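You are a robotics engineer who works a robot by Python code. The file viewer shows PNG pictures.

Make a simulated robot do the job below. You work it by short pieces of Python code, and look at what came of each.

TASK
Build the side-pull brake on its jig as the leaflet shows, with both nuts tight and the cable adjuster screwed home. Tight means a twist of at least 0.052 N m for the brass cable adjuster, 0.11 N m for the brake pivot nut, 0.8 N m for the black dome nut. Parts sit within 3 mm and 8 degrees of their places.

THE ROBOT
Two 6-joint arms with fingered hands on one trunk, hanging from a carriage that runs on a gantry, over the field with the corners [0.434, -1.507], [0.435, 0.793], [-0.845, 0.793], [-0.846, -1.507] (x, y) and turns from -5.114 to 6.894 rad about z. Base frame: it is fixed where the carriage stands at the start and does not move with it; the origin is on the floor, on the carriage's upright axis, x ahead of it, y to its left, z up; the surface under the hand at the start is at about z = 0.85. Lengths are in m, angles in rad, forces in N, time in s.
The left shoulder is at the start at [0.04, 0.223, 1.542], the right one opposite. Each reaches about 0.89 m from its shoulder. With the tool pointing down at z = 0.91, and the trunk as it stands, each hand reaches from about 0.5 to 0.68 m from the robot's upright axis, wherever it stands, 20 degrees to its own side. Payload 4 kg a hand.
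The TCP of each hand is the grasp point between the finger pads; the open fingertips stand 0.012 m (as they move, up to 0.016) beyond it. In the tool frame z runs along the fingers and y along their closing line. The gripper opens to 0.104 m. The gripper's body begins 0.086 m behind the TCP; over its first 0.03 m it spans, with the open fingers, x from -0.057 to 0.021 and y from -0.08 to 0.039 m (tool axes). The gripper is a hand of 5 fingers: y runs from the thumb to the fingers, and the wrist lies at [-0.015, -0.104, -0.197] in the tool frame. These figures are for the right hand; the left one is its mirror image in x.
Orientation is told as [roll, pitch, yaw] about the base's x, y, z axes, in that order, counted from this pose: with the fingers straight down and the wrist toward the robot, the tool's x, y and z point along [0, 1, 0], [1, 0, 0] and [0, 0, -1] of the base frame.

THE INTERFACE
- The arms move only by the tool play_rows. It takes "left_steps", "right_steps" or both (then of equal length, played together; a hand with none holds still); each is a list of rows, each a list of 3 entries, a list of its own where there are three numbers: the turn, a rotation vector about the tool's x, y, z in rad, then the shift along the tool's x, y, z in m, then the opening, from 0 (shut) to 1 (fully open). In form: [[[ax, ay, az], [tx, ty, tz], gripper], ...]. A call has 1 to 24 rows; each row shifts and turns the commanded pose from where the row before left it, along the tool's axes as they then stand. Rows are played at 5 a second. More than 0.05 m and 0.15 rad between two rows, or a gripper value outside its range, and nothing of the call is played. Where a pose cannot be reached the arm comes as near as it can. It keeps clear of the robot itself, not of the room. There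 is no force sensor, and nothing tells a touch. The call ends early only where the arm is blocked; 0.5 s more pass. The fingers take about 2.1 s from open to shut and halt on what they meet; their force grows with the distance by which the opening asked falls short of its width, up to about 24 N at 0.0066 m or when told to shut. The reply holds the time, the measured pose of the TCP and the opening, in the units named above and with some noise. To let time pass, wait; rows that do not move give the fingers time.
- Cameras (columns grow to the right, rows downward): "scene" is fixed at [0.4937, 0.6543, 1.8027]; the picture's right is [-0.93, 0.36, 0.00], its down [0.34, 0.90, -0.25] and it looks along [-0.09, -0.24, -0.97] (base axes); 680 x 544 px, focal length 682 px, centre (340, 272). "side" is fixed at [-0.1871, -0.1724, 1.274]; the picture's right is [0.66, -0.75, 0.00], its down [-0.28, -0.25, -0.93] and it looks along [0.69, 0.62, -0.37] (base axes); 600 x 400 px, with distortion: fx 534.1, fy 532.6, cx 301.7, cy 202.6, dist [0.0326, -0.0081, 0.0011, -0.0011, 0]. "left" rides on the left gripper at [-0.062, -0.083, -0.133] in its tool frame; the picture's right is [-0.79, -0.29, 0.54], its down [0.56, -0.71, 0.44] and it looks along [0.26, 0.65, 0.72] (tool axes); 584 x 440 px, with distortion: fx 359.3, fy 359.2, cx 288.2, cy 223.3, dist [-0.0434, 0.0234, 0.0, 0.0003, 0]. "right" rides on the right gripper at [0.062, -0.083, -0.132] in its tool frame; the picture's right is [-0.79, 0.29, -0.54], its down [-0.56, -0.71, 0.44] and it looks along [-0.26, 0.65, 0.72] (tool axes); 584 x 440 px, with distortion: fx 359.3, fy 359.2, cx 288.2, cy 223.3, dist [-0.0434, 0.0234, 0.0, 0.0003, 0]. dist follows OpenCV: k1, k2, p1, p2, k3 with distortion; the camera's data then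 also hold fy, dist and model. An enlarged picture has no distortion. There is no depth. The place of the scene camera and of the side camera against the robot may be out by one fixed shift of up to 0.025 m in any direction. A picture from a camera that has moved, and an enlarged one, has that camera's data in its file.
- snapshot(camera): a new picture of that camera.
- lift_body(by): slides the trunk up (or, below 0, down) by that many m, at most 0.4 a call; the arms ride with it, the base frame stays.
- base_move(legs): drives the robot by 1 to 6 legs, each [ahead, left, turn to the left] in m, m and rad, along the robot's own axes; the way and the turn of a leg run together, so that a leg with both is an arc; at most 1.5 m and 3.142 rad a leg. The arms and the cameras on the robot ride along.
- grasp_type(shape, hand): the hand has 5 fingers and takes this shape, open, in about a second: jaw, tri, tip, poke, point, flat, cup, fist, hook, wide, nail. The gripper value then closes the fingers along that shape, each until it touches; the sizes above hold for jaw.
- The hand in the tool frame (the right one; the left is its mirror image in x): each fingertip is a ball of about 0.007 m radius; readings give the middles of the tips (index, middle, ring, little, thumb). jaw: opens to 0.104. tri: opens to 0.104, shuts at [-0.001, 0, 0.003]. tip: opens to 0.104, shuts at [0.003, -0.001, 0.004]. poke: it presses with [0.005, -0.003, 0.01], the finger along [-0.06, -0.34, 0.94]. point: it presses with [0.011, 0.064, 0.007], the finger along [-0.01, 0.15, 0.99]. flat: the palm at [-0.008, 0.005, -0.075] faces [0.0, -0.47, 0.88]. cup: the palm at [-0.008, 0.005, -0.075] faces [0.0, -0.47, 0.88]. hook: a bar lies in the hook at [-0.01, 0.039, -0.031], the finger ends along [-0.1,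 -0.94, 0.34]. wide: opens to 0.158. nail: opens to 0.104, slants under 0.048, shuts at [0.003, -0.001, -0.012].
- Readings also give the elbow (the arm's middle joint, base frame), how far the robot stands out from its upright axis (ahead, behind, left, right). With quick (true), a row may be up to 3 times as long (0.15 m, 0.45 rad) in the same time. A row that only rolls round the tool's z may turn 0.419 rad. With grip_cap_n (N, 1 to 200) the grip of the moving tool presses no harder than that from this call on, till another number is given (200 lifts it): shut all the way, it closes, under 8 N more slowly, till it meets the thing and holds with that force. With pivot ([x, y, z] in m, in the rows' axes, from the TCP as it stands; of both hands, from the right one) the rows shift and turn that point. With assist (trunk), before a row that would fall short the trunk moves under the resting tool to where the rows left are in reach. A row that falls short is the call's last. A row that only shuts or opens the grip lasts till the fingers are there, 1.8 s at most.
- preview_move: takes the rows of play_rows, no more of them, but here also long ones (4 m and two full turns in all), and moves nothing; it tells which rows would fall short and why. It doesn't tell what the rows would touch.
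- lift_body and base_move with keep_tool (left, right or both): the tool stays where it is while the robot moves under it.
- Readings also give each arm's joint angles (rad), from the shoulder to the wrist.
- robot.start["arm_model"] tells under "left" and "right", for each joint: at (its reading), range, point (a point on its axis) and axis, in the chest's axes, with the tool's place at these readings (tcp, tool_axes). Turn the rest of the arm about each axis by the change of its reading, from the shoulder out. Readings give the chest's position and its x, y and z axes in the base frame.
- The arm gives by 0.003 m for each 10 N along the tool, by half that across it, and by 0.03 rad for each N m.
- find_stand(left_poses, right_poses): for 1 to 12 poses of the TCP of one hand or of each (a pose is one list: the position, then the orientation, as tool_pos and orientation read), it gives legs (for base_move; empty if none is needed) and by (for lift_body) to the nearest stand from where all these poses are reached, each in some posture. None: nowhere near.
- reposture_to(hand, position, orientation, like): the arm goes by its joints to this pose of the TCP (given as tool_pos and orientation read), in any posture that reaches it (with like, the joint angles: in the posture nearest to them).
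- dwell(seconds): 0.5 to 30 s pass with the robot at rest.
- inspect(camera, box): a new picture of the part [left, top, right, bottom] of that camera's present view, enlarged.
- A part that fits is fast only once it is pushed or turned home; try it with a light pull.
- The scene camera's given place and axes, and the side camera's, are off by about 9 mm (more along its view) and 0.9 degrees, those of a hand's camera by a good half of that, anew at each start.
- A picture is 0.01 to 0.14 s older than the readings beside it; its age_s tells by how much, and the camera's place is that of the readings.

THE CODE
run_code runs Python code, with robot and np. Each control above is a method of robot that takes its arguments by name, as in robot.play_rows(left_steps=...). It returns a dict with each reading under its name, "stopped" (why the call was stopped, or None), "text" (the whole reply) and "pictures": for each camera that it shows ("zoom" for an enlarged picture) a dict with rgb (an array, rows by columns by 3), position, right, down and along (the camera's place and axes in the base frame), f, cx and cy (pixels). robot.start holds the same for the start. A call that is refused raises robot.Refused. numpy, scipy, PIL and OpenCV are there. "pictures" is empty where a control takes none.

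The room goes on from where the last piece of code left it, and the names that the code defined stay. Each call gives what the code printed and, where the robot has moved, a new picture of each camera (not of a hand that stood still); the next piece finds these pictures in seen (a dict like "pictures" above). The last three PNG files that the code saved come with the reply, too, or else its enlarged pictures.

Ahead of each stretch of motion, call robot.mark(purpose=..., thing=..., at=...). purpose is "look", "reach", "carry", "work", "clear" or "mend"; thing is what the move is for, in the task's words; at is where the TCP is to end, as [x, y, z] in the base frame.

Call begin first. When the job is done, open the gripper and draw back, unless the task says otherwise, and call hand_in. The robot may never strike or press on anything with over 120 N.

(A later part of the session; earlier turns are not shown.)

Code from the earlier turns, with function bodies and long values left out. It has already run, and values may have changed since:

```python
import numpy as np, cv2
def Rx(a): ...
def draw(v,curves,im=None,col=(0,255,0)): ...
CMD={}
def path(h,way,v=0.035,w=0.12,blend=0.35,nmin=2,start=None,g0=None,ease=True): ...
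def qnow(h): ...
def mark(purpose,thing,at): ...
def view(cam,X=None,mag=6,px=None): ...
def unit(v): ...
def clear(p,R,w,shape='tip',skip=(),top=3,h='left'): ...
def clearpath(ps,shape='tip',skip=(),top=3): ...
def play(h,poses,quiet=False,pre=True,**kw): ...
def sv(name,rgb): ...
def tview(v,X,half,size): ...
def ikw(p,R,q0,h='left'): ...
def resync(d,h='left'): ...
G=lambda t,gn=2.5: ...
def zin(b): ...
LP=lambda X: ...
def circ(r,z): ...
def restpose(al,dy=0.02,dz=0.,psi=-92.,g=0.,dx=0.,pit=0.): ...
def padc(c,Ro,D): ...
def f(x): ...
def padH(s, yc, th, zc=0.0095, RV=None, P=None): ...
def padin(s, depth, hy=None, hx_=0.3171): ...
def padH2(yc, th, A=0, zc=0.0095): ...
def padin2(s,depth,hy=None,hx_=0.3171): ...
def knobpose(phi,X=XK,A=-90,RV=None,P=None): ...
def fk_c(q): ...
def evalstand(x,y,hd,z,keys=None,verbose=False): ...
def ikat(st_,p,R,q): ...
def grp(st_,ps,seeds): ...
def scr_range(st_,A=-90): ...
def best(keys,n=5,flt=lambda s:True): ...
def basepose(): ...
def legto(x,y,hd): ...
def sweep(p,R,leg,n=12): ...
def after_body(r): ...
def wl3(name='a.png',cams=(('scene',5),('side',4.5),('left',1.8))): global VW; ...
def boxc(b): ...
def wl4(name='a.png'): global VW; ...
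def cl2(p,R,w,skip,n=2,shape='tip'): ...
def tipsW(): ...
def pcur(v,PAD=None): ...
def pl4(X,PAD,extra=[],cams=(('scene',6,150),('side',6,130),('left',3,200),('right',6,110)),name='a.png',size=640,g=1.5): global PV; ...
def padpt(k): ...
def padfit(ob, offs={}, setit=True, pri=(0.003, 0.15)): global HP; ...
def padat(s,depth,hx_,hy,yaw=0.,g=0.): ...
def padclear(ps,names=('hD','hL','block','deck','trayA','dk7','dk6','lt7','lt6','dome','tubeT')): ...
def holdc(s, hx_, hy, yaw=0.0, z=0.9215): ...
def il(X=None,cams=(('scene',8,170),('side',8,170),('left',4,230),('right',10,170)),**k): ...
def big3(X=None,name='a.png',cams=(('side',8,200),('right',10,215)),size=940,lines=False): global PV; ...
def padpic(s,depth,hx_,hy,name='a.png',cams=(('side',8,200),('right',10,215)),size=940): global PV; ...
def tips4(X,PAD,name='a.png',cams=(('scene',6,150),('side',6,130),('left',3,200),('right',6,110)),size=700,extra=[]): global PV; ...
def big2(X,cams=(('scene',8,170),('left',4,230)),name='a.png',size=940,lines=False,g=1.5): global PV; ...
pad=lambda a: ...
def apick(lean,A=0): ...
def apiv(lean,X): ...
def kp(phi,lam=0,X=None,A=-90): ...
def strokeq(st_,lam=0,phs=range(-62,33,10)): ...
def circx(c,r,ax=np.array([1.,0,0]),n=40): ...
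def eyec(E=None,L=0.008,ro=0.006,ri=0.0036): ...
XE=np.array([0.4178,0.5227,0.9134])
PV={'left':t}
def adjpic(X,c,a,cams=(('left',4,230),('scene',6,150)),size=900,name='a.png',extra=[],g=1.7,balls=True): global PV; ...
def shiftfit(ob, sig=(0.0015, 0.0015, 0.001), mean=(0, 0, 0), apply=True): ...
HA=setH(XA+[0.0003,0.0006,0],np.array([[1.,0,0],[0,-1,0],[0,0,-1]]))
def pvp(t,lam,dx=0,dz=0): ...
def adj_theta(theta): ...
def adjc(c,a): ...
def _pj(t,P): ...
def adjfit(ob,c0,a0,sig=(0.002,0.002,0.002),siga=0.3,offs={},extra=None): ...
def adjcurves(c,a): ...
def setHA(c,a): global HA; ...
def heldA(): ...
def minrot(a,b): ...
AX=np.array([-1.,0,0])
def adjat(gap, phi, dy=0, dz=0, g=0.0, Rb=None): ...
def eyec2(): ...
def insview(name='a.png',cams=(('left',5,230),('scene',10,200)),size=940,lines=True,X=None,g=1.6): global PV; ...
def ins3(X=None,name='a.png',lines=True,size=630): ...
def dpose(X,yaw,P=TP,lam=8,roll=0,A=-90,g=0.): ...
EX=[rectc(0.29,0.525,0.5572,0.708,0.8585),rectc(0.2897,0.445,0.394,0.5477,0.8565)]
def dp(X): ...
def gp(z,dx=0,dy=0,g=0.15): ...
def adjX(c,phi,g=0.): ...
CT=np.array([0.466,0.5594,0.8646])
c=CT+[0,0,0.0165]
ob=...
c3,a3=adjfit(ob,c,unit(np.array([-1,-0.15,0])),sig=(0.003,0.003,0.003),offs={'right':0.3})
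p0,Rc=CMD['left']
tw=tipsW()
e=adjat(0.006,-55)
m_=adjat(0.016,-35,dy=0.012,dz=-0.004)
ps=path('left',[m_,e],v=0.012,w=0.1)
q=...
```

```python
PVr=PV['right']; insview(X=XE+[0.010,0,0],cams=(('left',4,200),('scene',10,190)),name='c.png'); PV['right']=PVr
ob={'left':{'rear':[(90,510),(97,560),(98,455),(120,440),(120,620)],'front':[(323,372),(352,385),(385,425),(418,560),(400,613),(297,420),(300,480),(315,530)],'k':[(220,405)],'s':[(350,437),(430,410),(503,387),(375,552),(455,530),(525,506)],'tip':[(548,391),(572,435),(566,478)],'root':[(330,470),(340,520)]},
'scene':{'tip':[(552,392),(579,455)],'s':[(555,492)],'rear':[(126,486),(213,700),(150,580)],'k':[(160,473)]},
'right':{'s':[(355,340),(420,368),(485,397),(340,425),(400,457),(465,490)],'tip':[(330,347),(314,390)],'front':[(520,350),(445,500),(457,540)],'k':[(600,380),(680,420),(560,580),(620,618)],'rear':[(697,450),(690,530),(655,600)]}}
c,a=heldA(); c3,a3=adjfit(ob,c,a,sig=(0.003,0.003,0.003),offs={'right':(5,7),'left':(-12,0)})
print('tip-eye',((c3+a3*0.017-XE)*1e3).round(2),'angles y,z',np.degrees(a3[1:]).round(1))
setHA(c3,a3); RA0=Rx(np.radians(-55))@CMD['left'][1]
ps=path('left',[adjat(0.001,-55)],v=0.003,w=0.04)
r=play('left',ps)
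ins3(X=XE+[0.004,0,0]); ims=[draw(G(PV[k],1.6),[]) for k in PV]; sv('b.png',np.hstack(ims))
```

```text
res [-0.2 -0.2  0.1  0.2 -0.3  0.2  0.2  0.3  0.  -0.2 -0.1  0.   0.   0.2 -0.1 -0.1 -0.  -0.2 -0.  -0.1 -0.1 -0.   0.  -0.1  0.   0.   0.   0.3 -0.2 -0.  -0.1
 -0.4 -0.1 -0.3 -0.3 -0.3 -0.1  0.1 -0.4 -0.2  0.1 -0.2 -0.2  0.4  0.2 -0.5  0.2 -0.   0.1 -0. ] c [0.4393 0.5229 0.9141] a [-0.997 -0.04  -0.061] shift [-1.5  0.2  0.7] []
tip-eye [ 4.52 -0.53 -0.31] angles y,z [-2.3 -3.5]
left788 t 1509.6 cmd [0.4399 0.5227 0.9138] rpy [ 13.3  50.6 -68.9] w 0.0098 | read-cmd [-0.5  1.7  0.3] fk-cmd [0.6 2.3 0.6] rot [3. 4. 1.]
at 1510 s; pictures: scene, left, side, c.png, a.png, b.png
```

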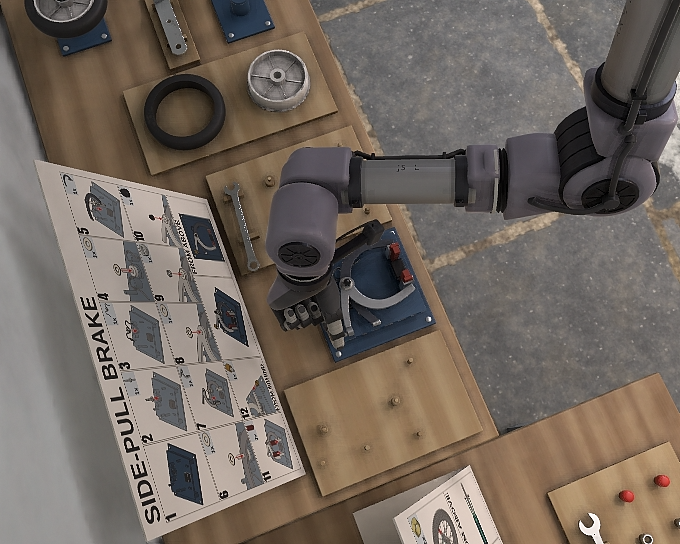

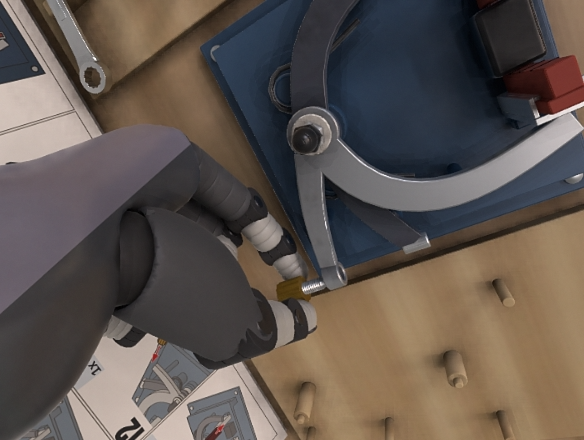

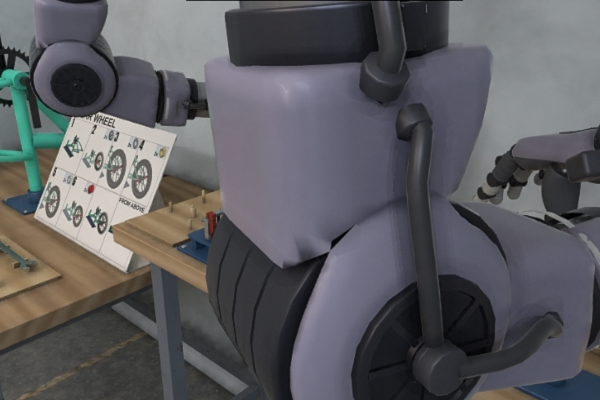

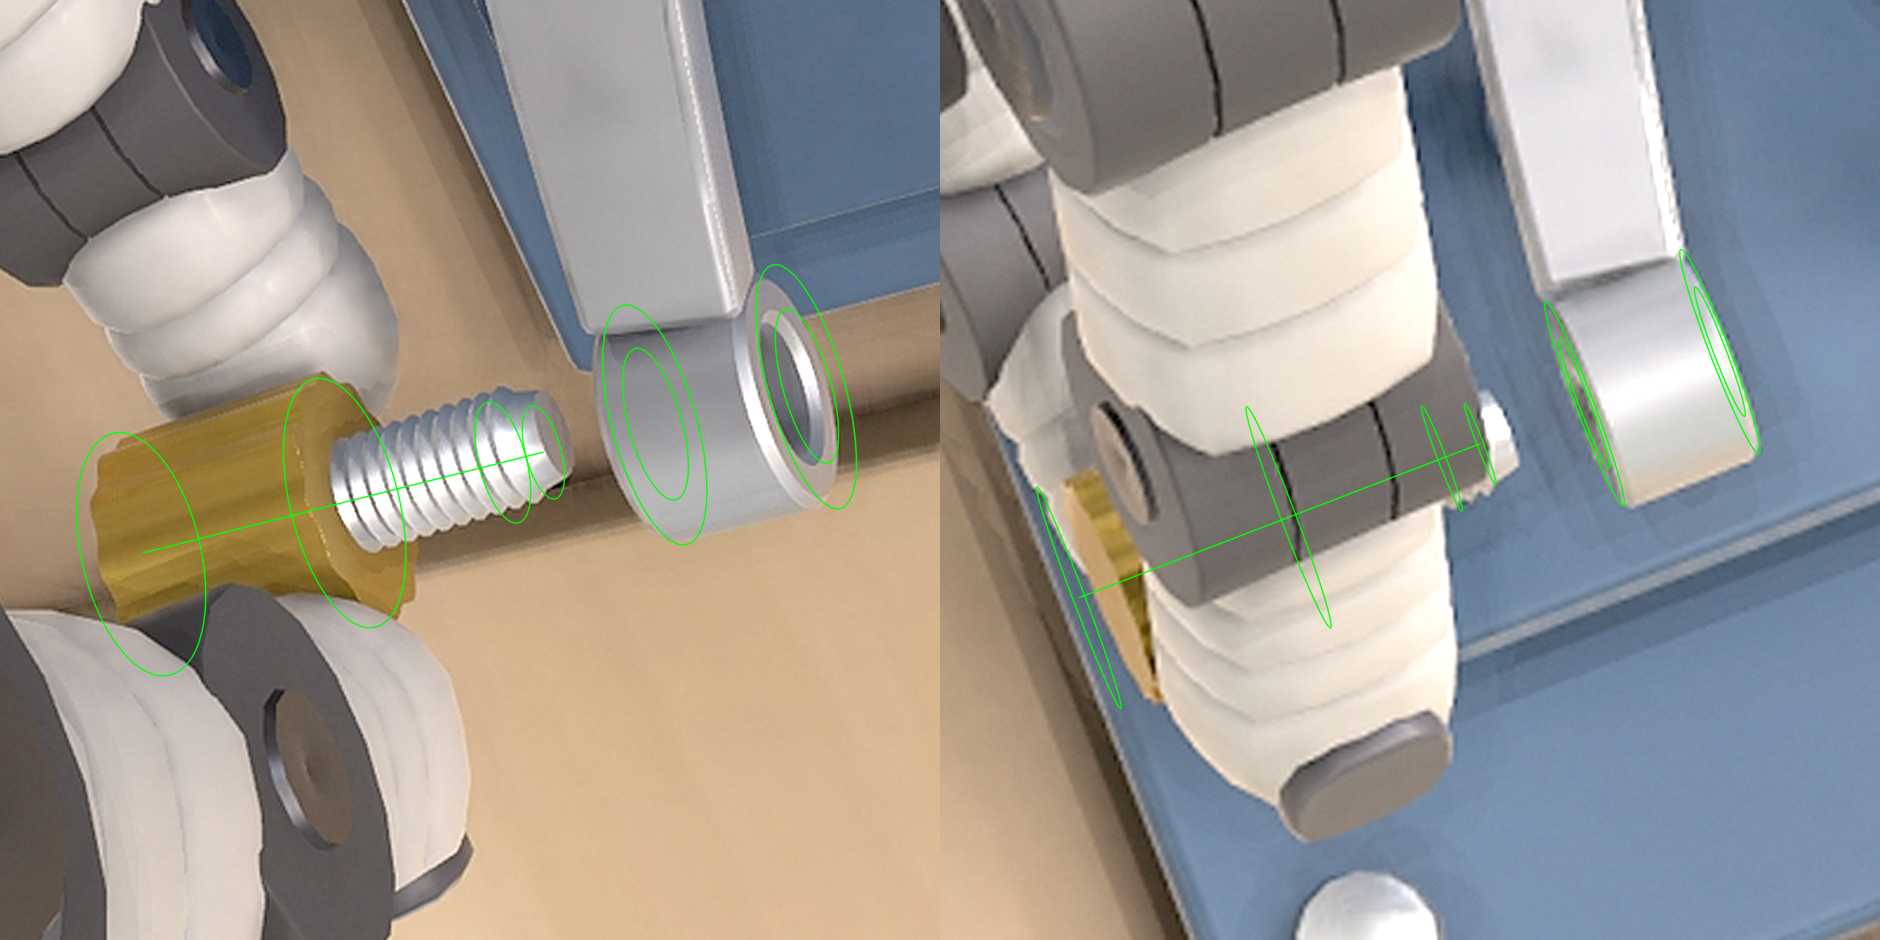

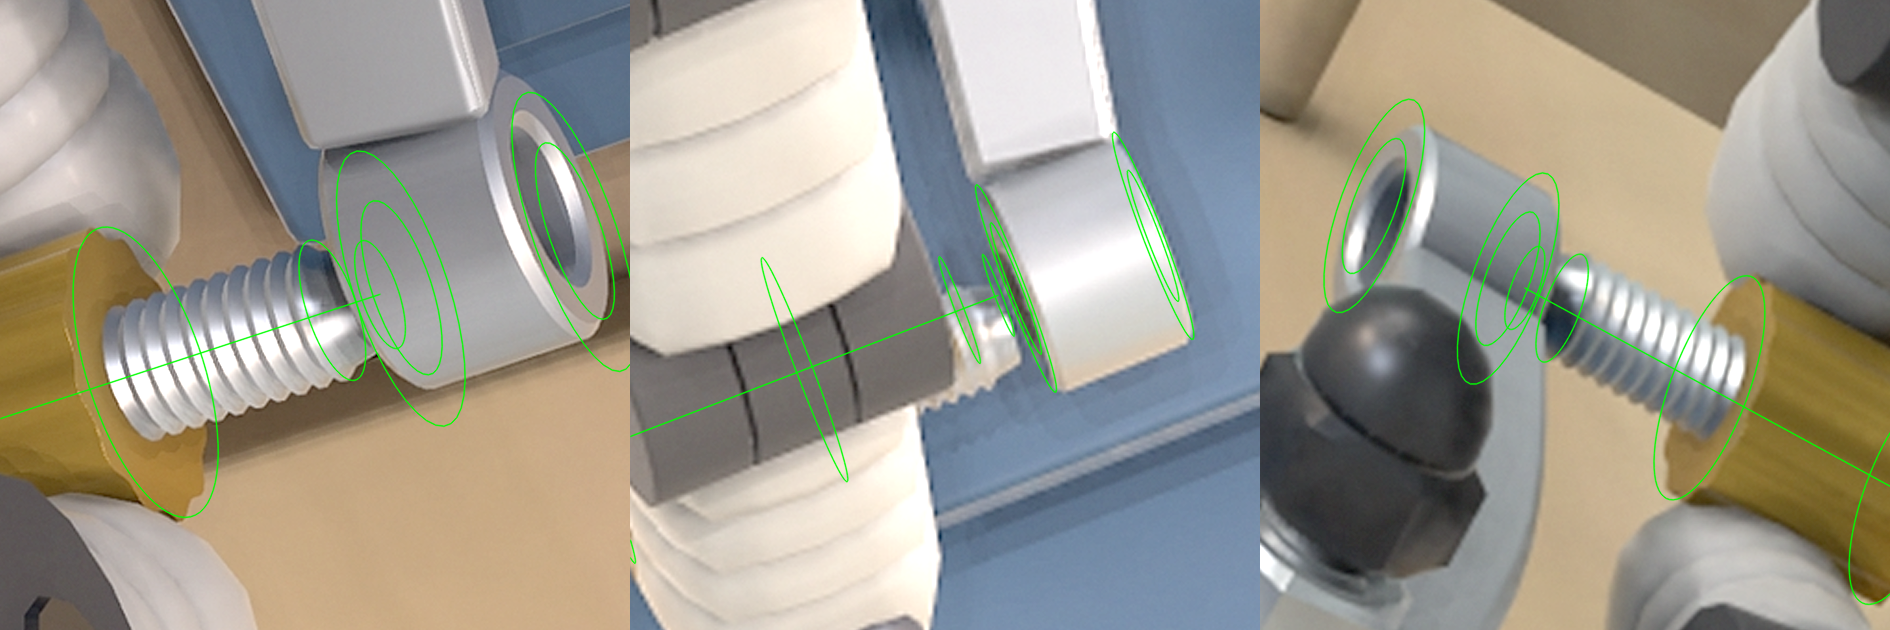

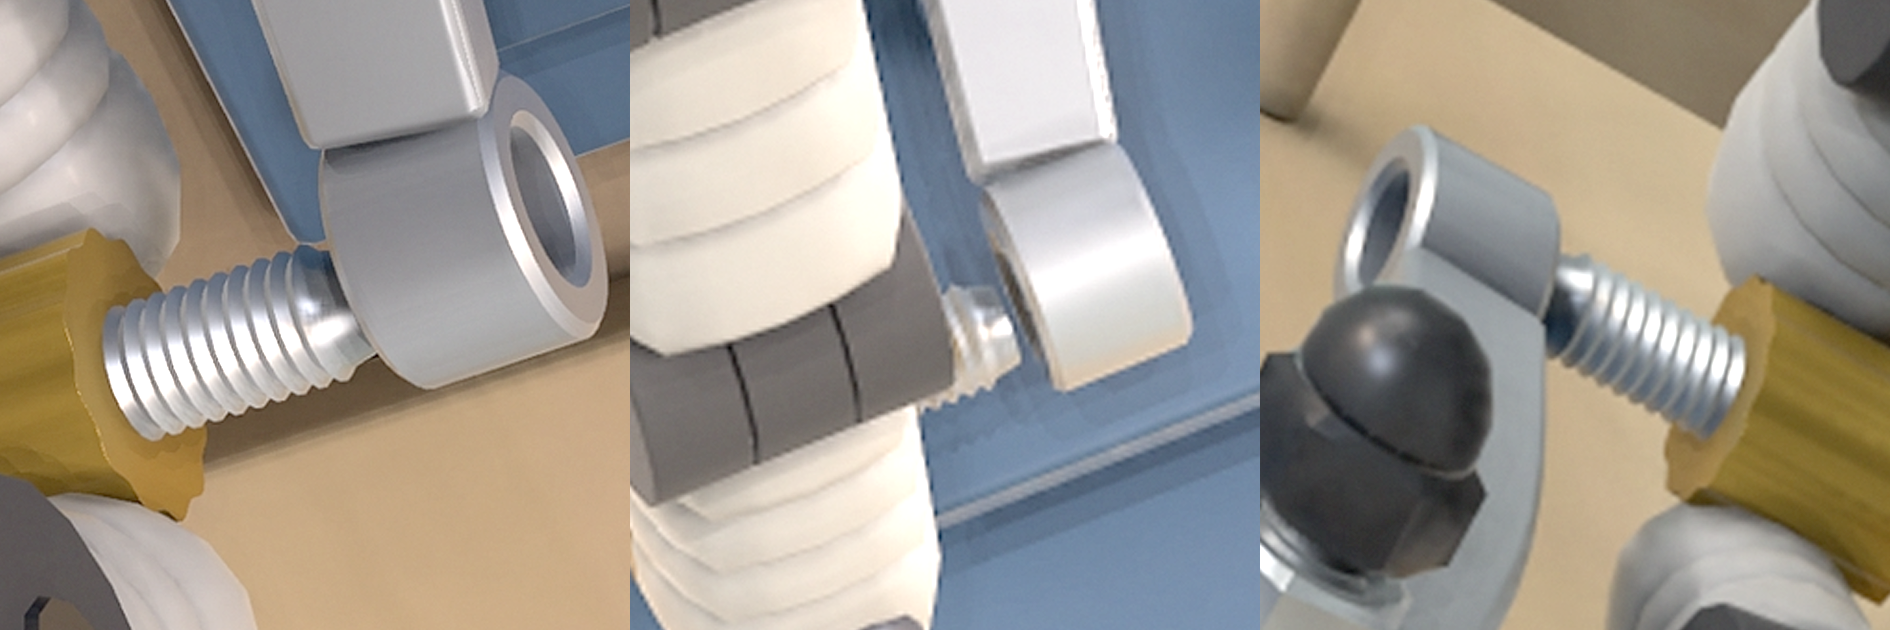

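```python
resync([-0.0001,0.0015,0.00005])
r=play('left',[adjat(0.0009,-55),adjat(0.0005,-55),adjat(0.0003,-55)])
ins3(X=XE+[0.004,0,0]); ims=[draw(G(PV[k],1.6),[]) for k in PV]; sv('b.png',np.hstack(ims))
```

```text
left789 t 1510.3 cmd [0.4392 0.5227 0.9138] rpy [ 13.3  50.6 -68.9] w 0.0098 | read-cmd [-1.6 -0.1  1.4] fk-cmd [-0.3  0.  -0.3] rot [3. 4. 1.]
at 1510 s; pictures: scene, side, a.png, b.png
```

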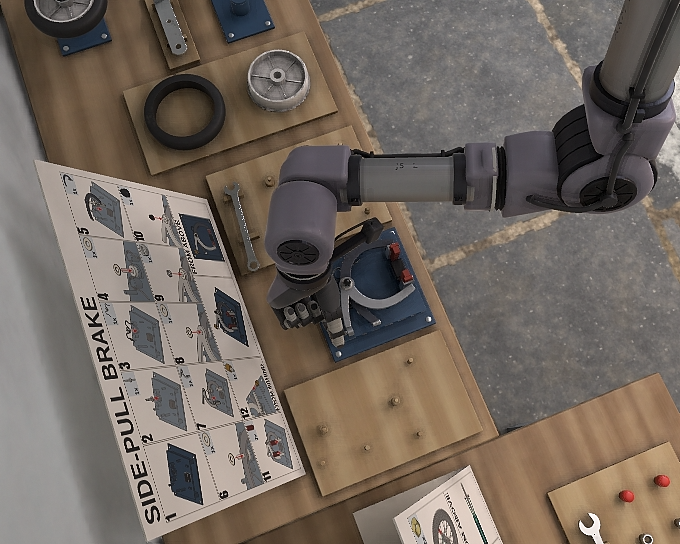

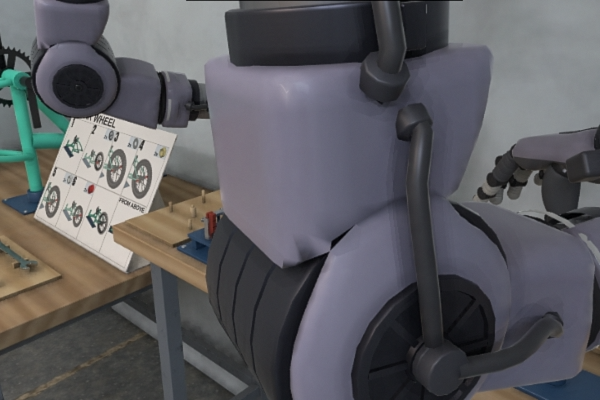

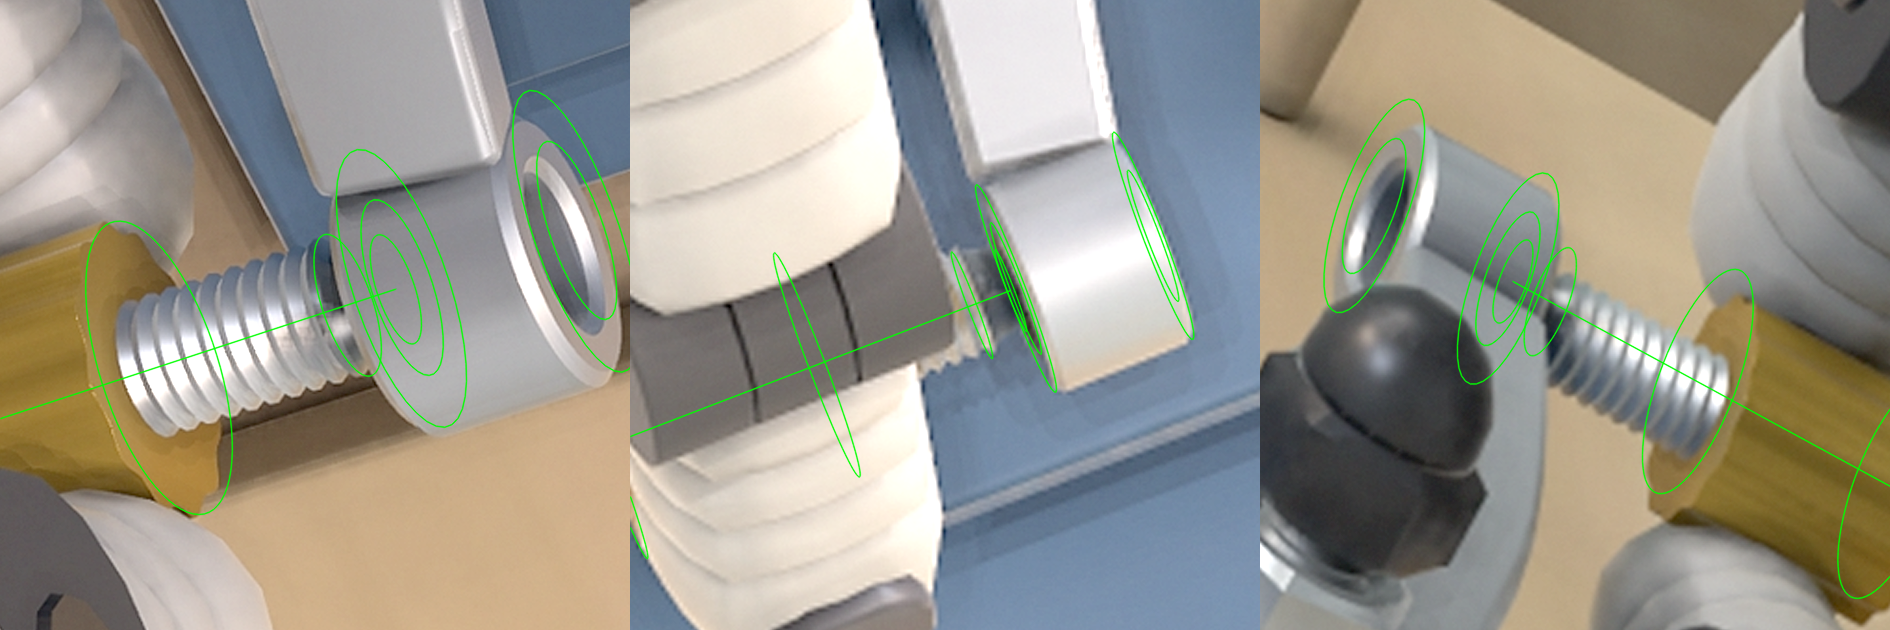

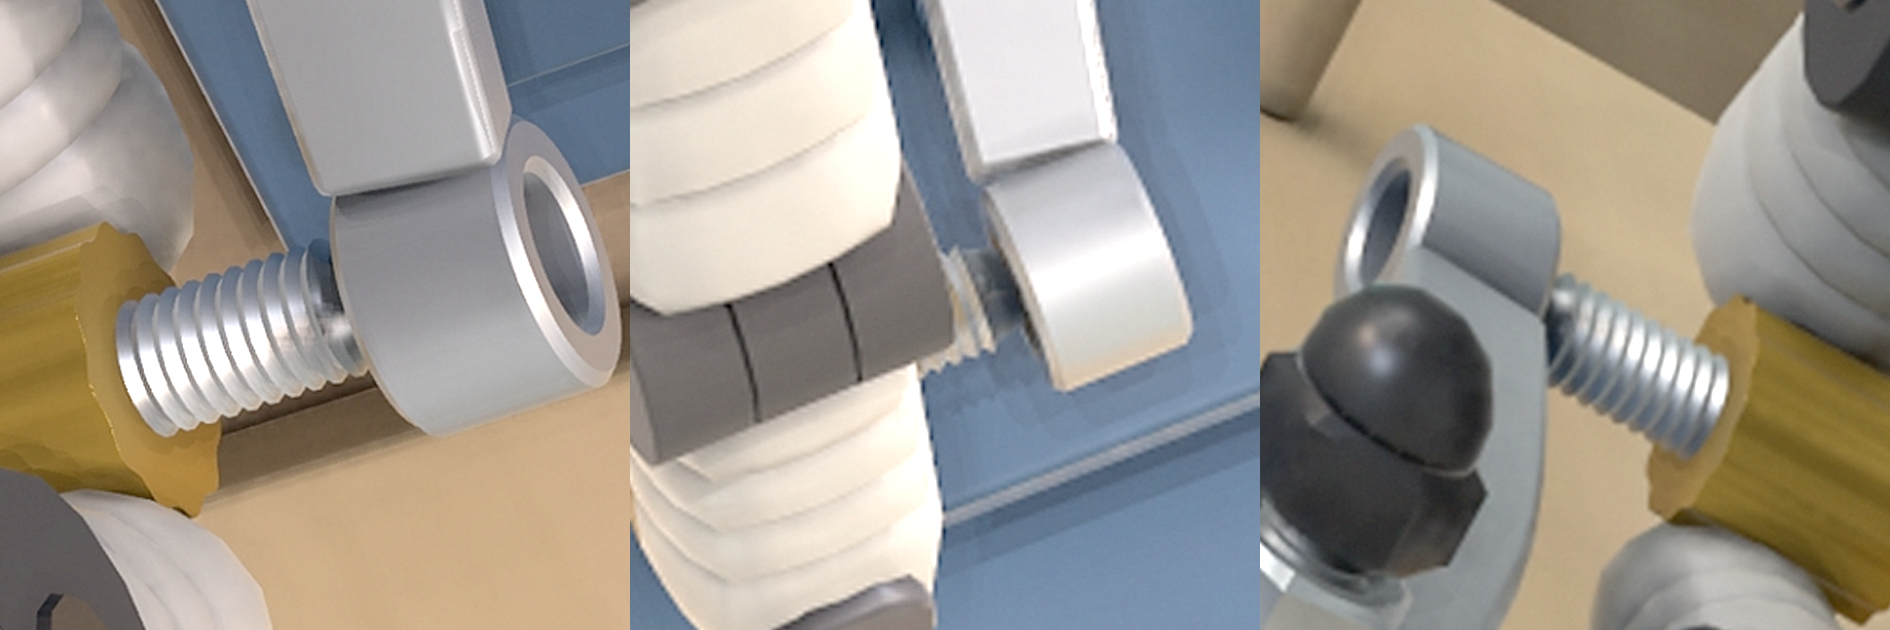

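```python
resync([0.0,-0.0003,-0.0006])
mark('work','cable adjuster',adjat(-0.004,-55)[0])
r=play('left',[adjat(0.0002,-55),adjat(-0.0004,-55),adjat(-0.001,-55)])
ins3(X=XE+[0.004,0,0]); ims=[draw(G(PV[k],1.6),[]) for k in PV]; sv('b.png',np.hstack(ims))
```

```text
left790 t 1511.1 cmd [0.4379 0.5227 0.9138] rpy [ 13.4  50.6 -68.9] w 0.0105 | read-cmd [-1.6 -0.1  1. ] fk-cmd [-0.1  0.5  0.8] rot [ 3.  3. -1.]
at 1511 s; pictures: scene, side, a.png, b.png
```

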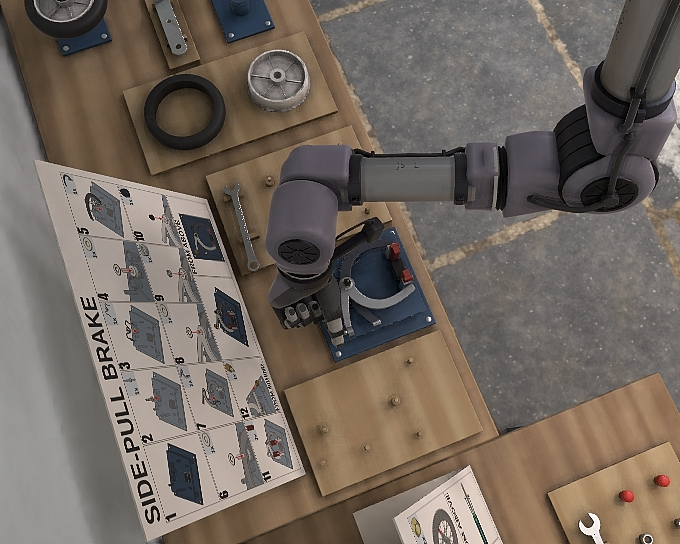

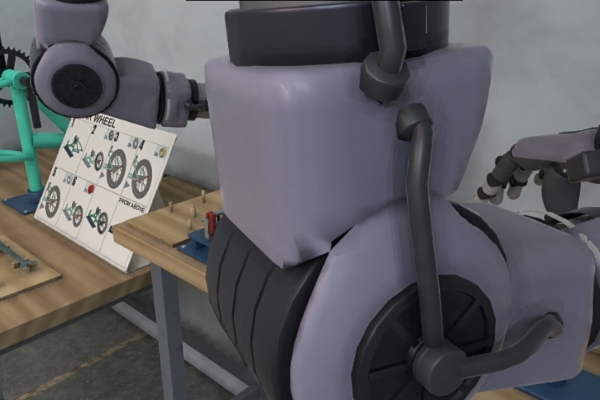

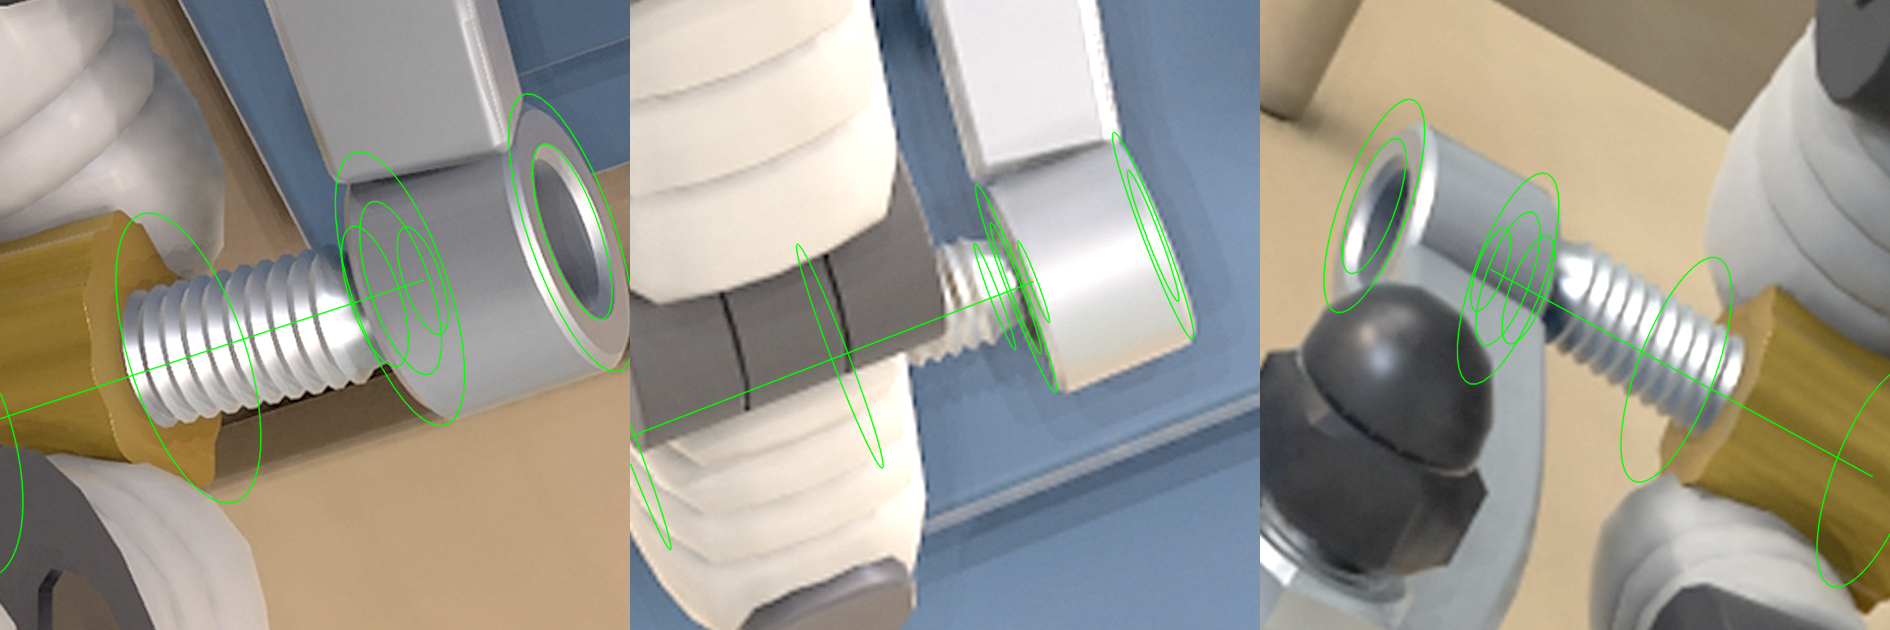

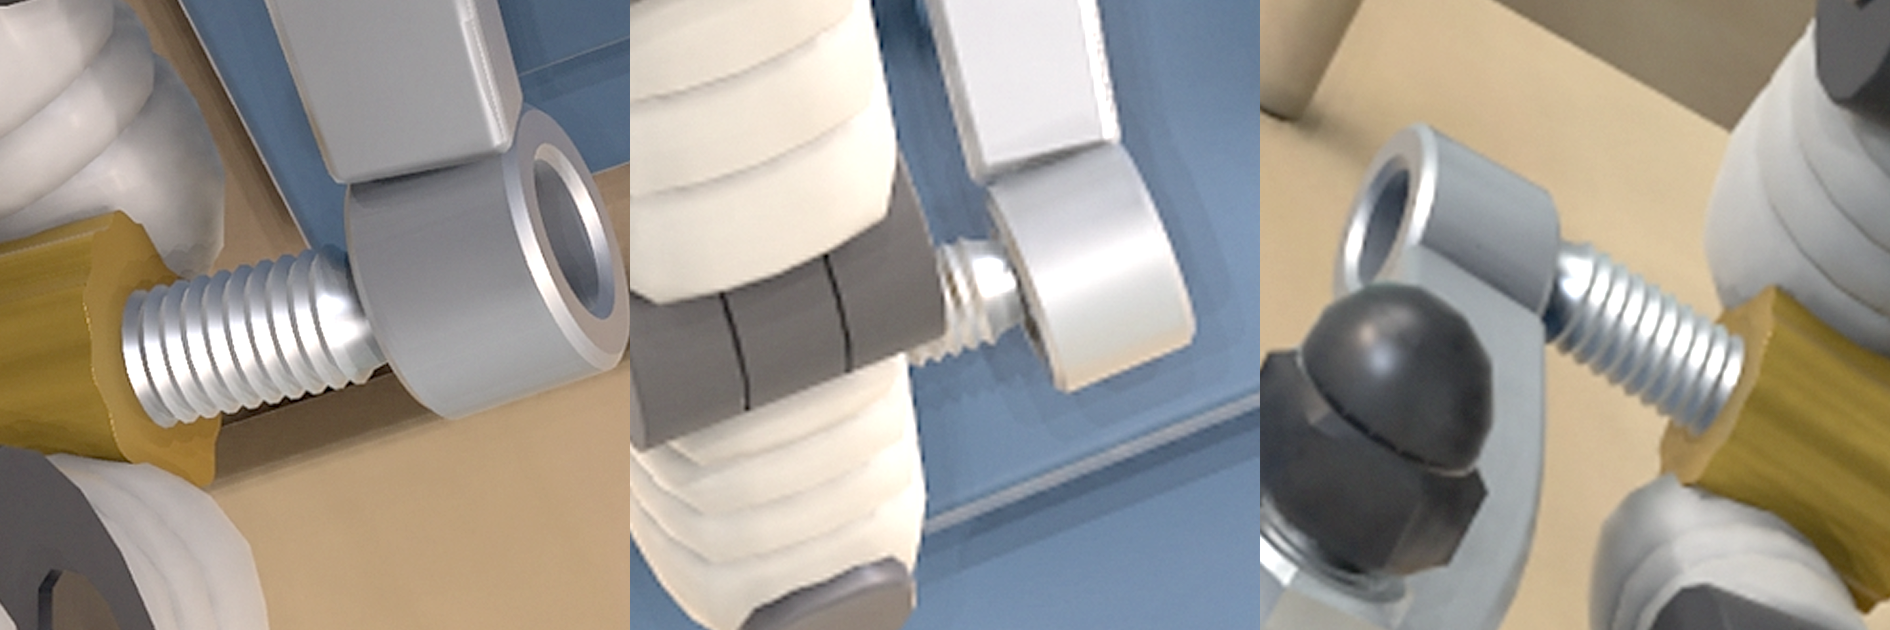

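```python
def insbig(X=None):
    global PV
    X=XE+[0.008,0,0] if X is None else X; PV={}
    for cm,m,h_ in (('left',4,180),('scene',11,180),('right',13,190)): PV[cm]=tview(view(cm,X,m),X,h_,940)
    sv('a.png',np.hstack([draw(G(PV[k],1.6),eyec2()) for k in ('left','scene')])); sv('b.png',draw(G(PV['right'],1.5),eyec2()))
insbig()
```

```text
at 1511 s; pictures: a.png, b.png
```

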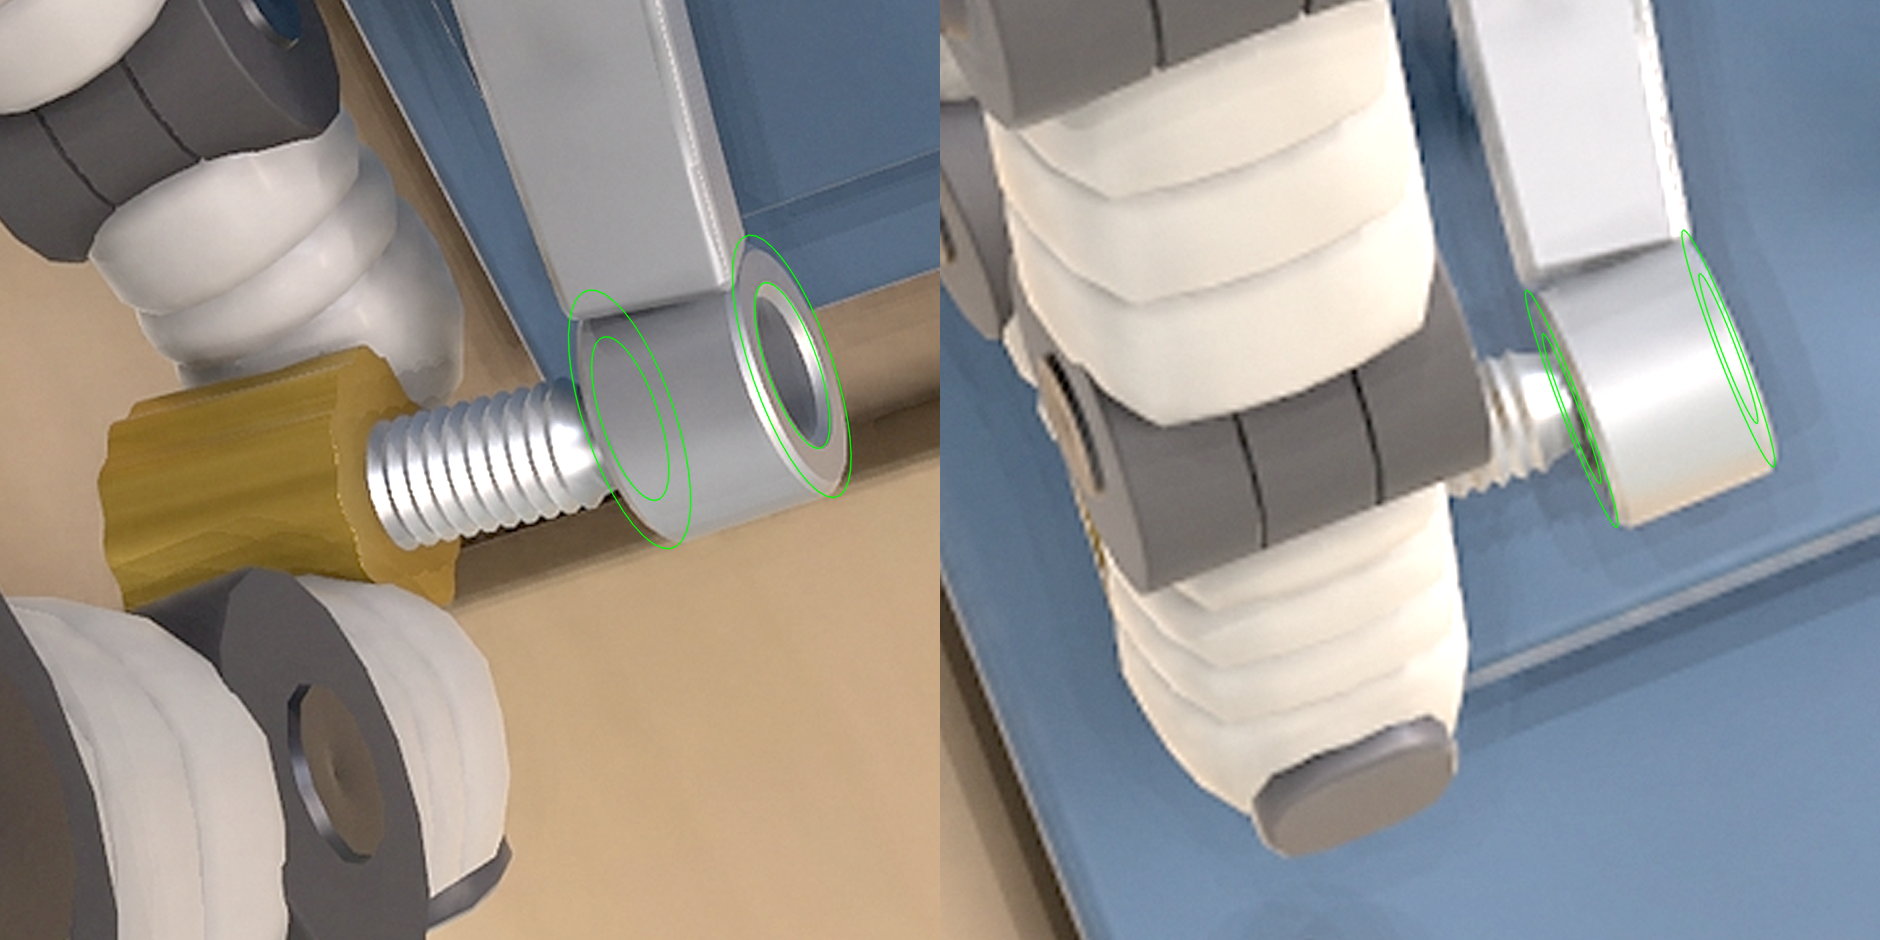

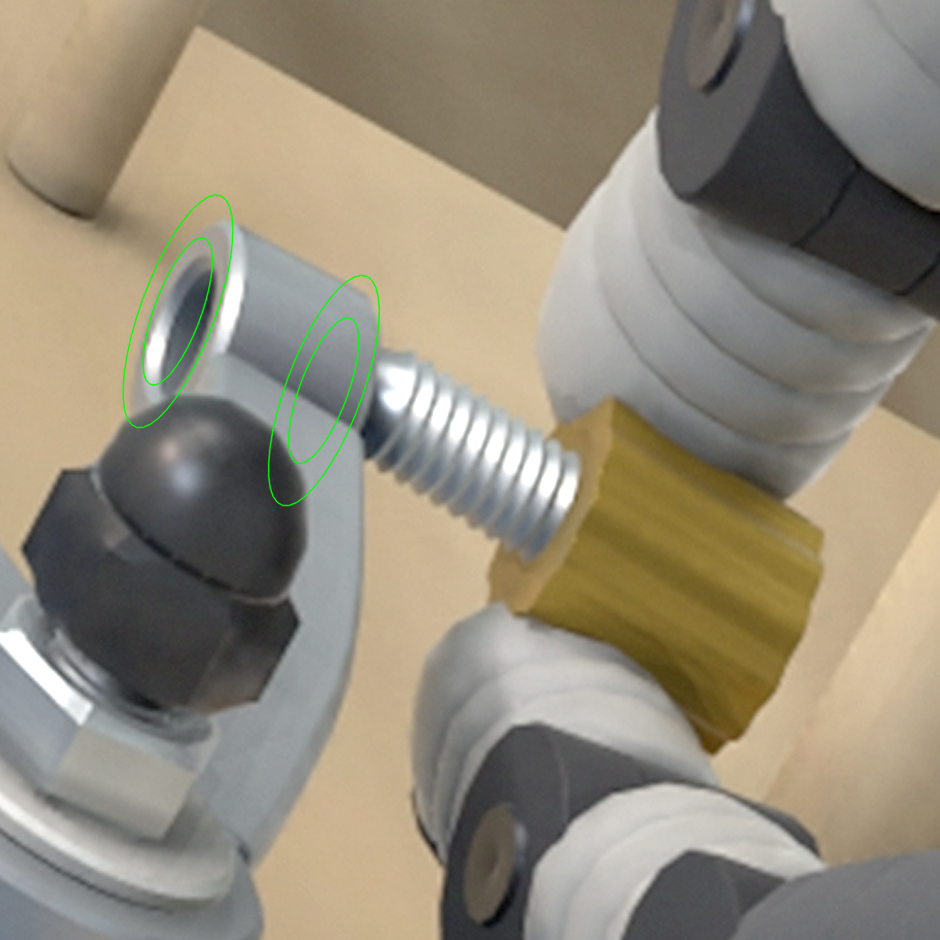

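```python
ob={'left':{'rear':[(98,490),(103,540),(108,430),(135,402),(128,610)],'front':[(360,346),(385,358),(410,398),(459,550),(450,605),(330,430),(335,490),(355,540)],'k':[(250,373)],'s':[(385,420),(470,400),(555,378),(410,548),(500,528),(590,505)],'root':[(367,465),(378,515)]},
'scene':{'s':[(565,352),(535,493),(590,477),(595,352),(630,447)]},
'right':{'s':[(410,351),(480,392),(565,444),(385,470),(450,512),(520,555)],'front':[(612,398),(489,575),(498,600)],'k':[(640,411),(810,517),(530,617),(712,752)],'rear':[(823,540),(806,635),(740,740)]}}
c,a=heldA(); c3,a3=adjfit(ob,c,a,sig=(0.003,0.003,0.003),offs={'right':(8,10),'left':(0,1),'scene':(2,-1)})
print('tip-eye',((c3+a3*0.017-XE)*1e3).round(2),'knob',((c3-XE)*1e3).round(2),'angles y,z',np.degrees(a3[1:]).round(1))
tw=tipsW(); print(((tw[[0,4]]-c3)*1e3).round(1))
sv('a.png',np.hstack([draw(G(PV[k],1.6),adjc(c3+np.array(o)*0,a3)) for k,o in (('scene',0),('right',0))]))
```

```text
res [-0.3 -0.4 -0.2  0.2 -0.5  0.  -0.1 -0.3  0.1  0.1 -0.1  0.  -0.2  0.1 -0.1 -0.2 -0.1 -0.2 -0.1 -0.2 -0.2 -0.1 -0.1 -0.1 -0.  -0.1 -0.3 -0.2 -0.1 -0.1 -0.2
 -0.1 -0.1  0.2 -0.  -0.6 -0.1 -0.2 -1.   0.2 -0.   0.3  0.3] c [0.4349 0.5213 0.9144] a [-0.997  0.067  0.024] shift [ 1.1 -1.4  1. ] []
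tip-eye [ 0.13 -0.29  1.41] knob [17.09 -1.42  1.  ] angles y,z [3.8 1.4]
[[ -0.   -1.5 -11.8]
 [  0.8   9.    6.6]]
at 1511 s; pictures: a.png
```

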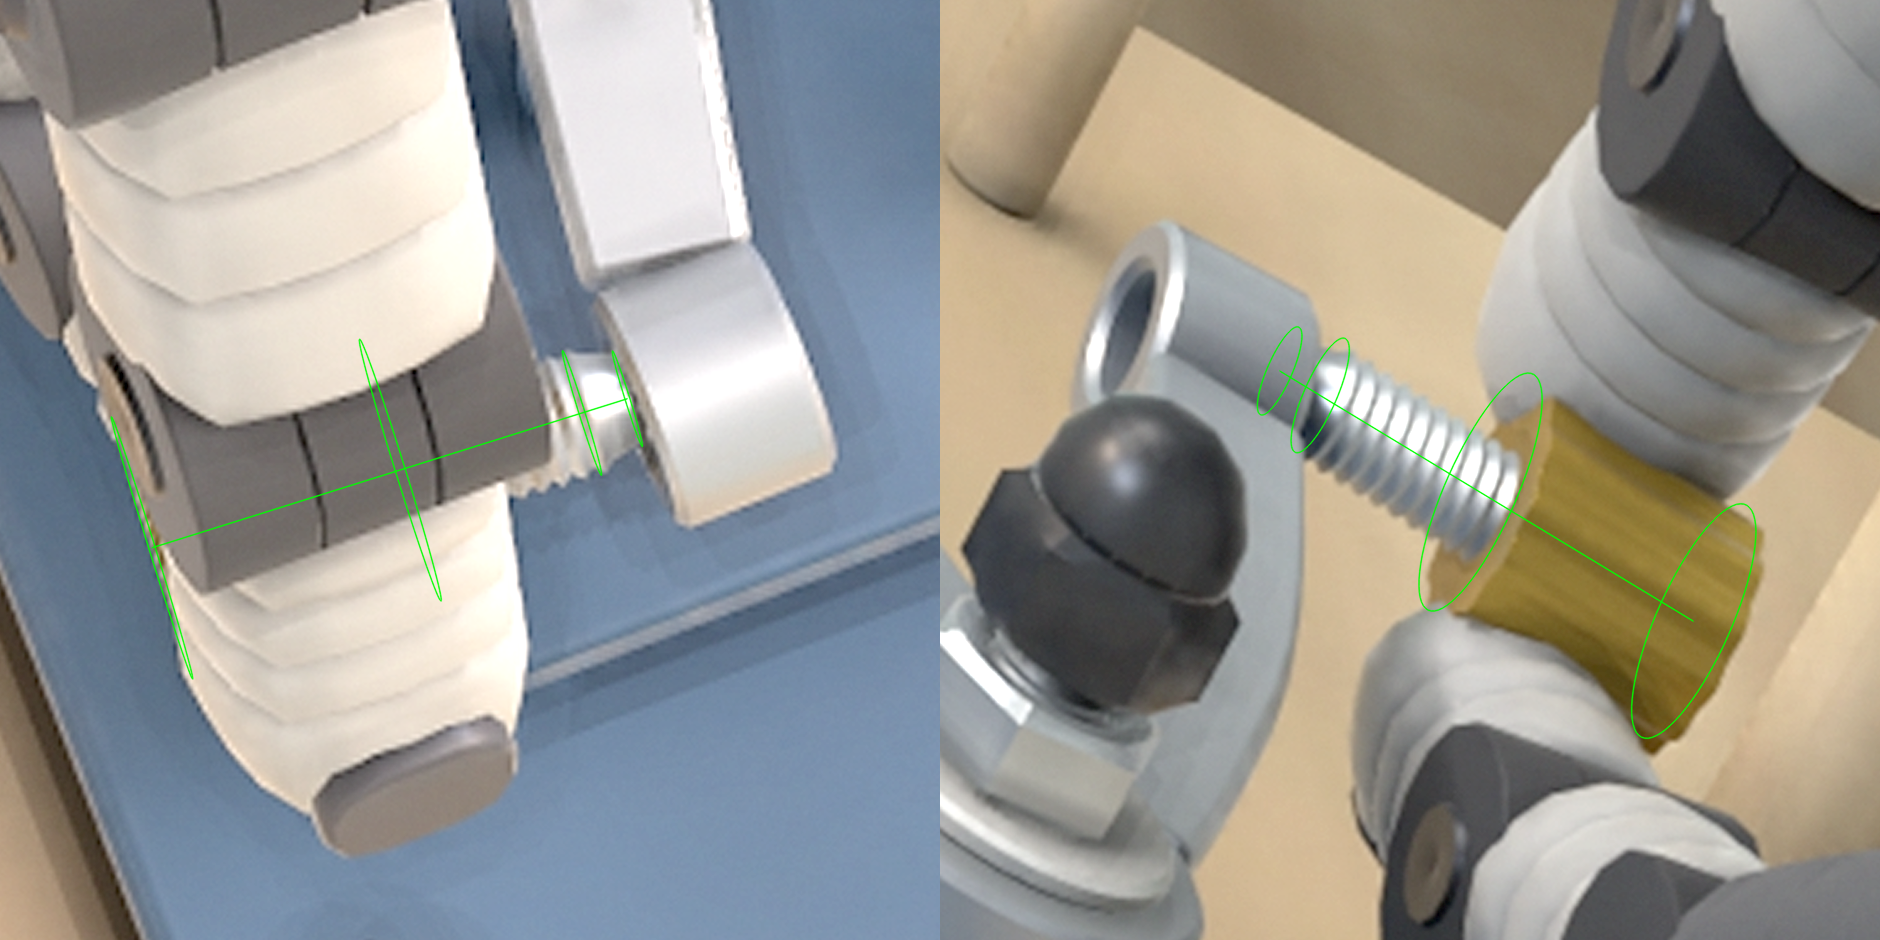

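```python
p0,Rc=CMD['left']
r=play('left',[(p0+[0,0.0004,-0.0007],Rc,0),(p0+[0,0.0007,-0.0013],Rc,0)])
insbig()
```

```text
left791 t 1511.7 cmd [0.4379 0.5234 0.9125] rpy [ 13.3  50.6 -68.9] w 0.0105 | read-cmd [-0.5 -1.6  1.9] fk-cmd [0.1 0.6 0.9] rot [3. 4. 1.]
at 1512 s; pictures: scene, side, a.png, b.png
```

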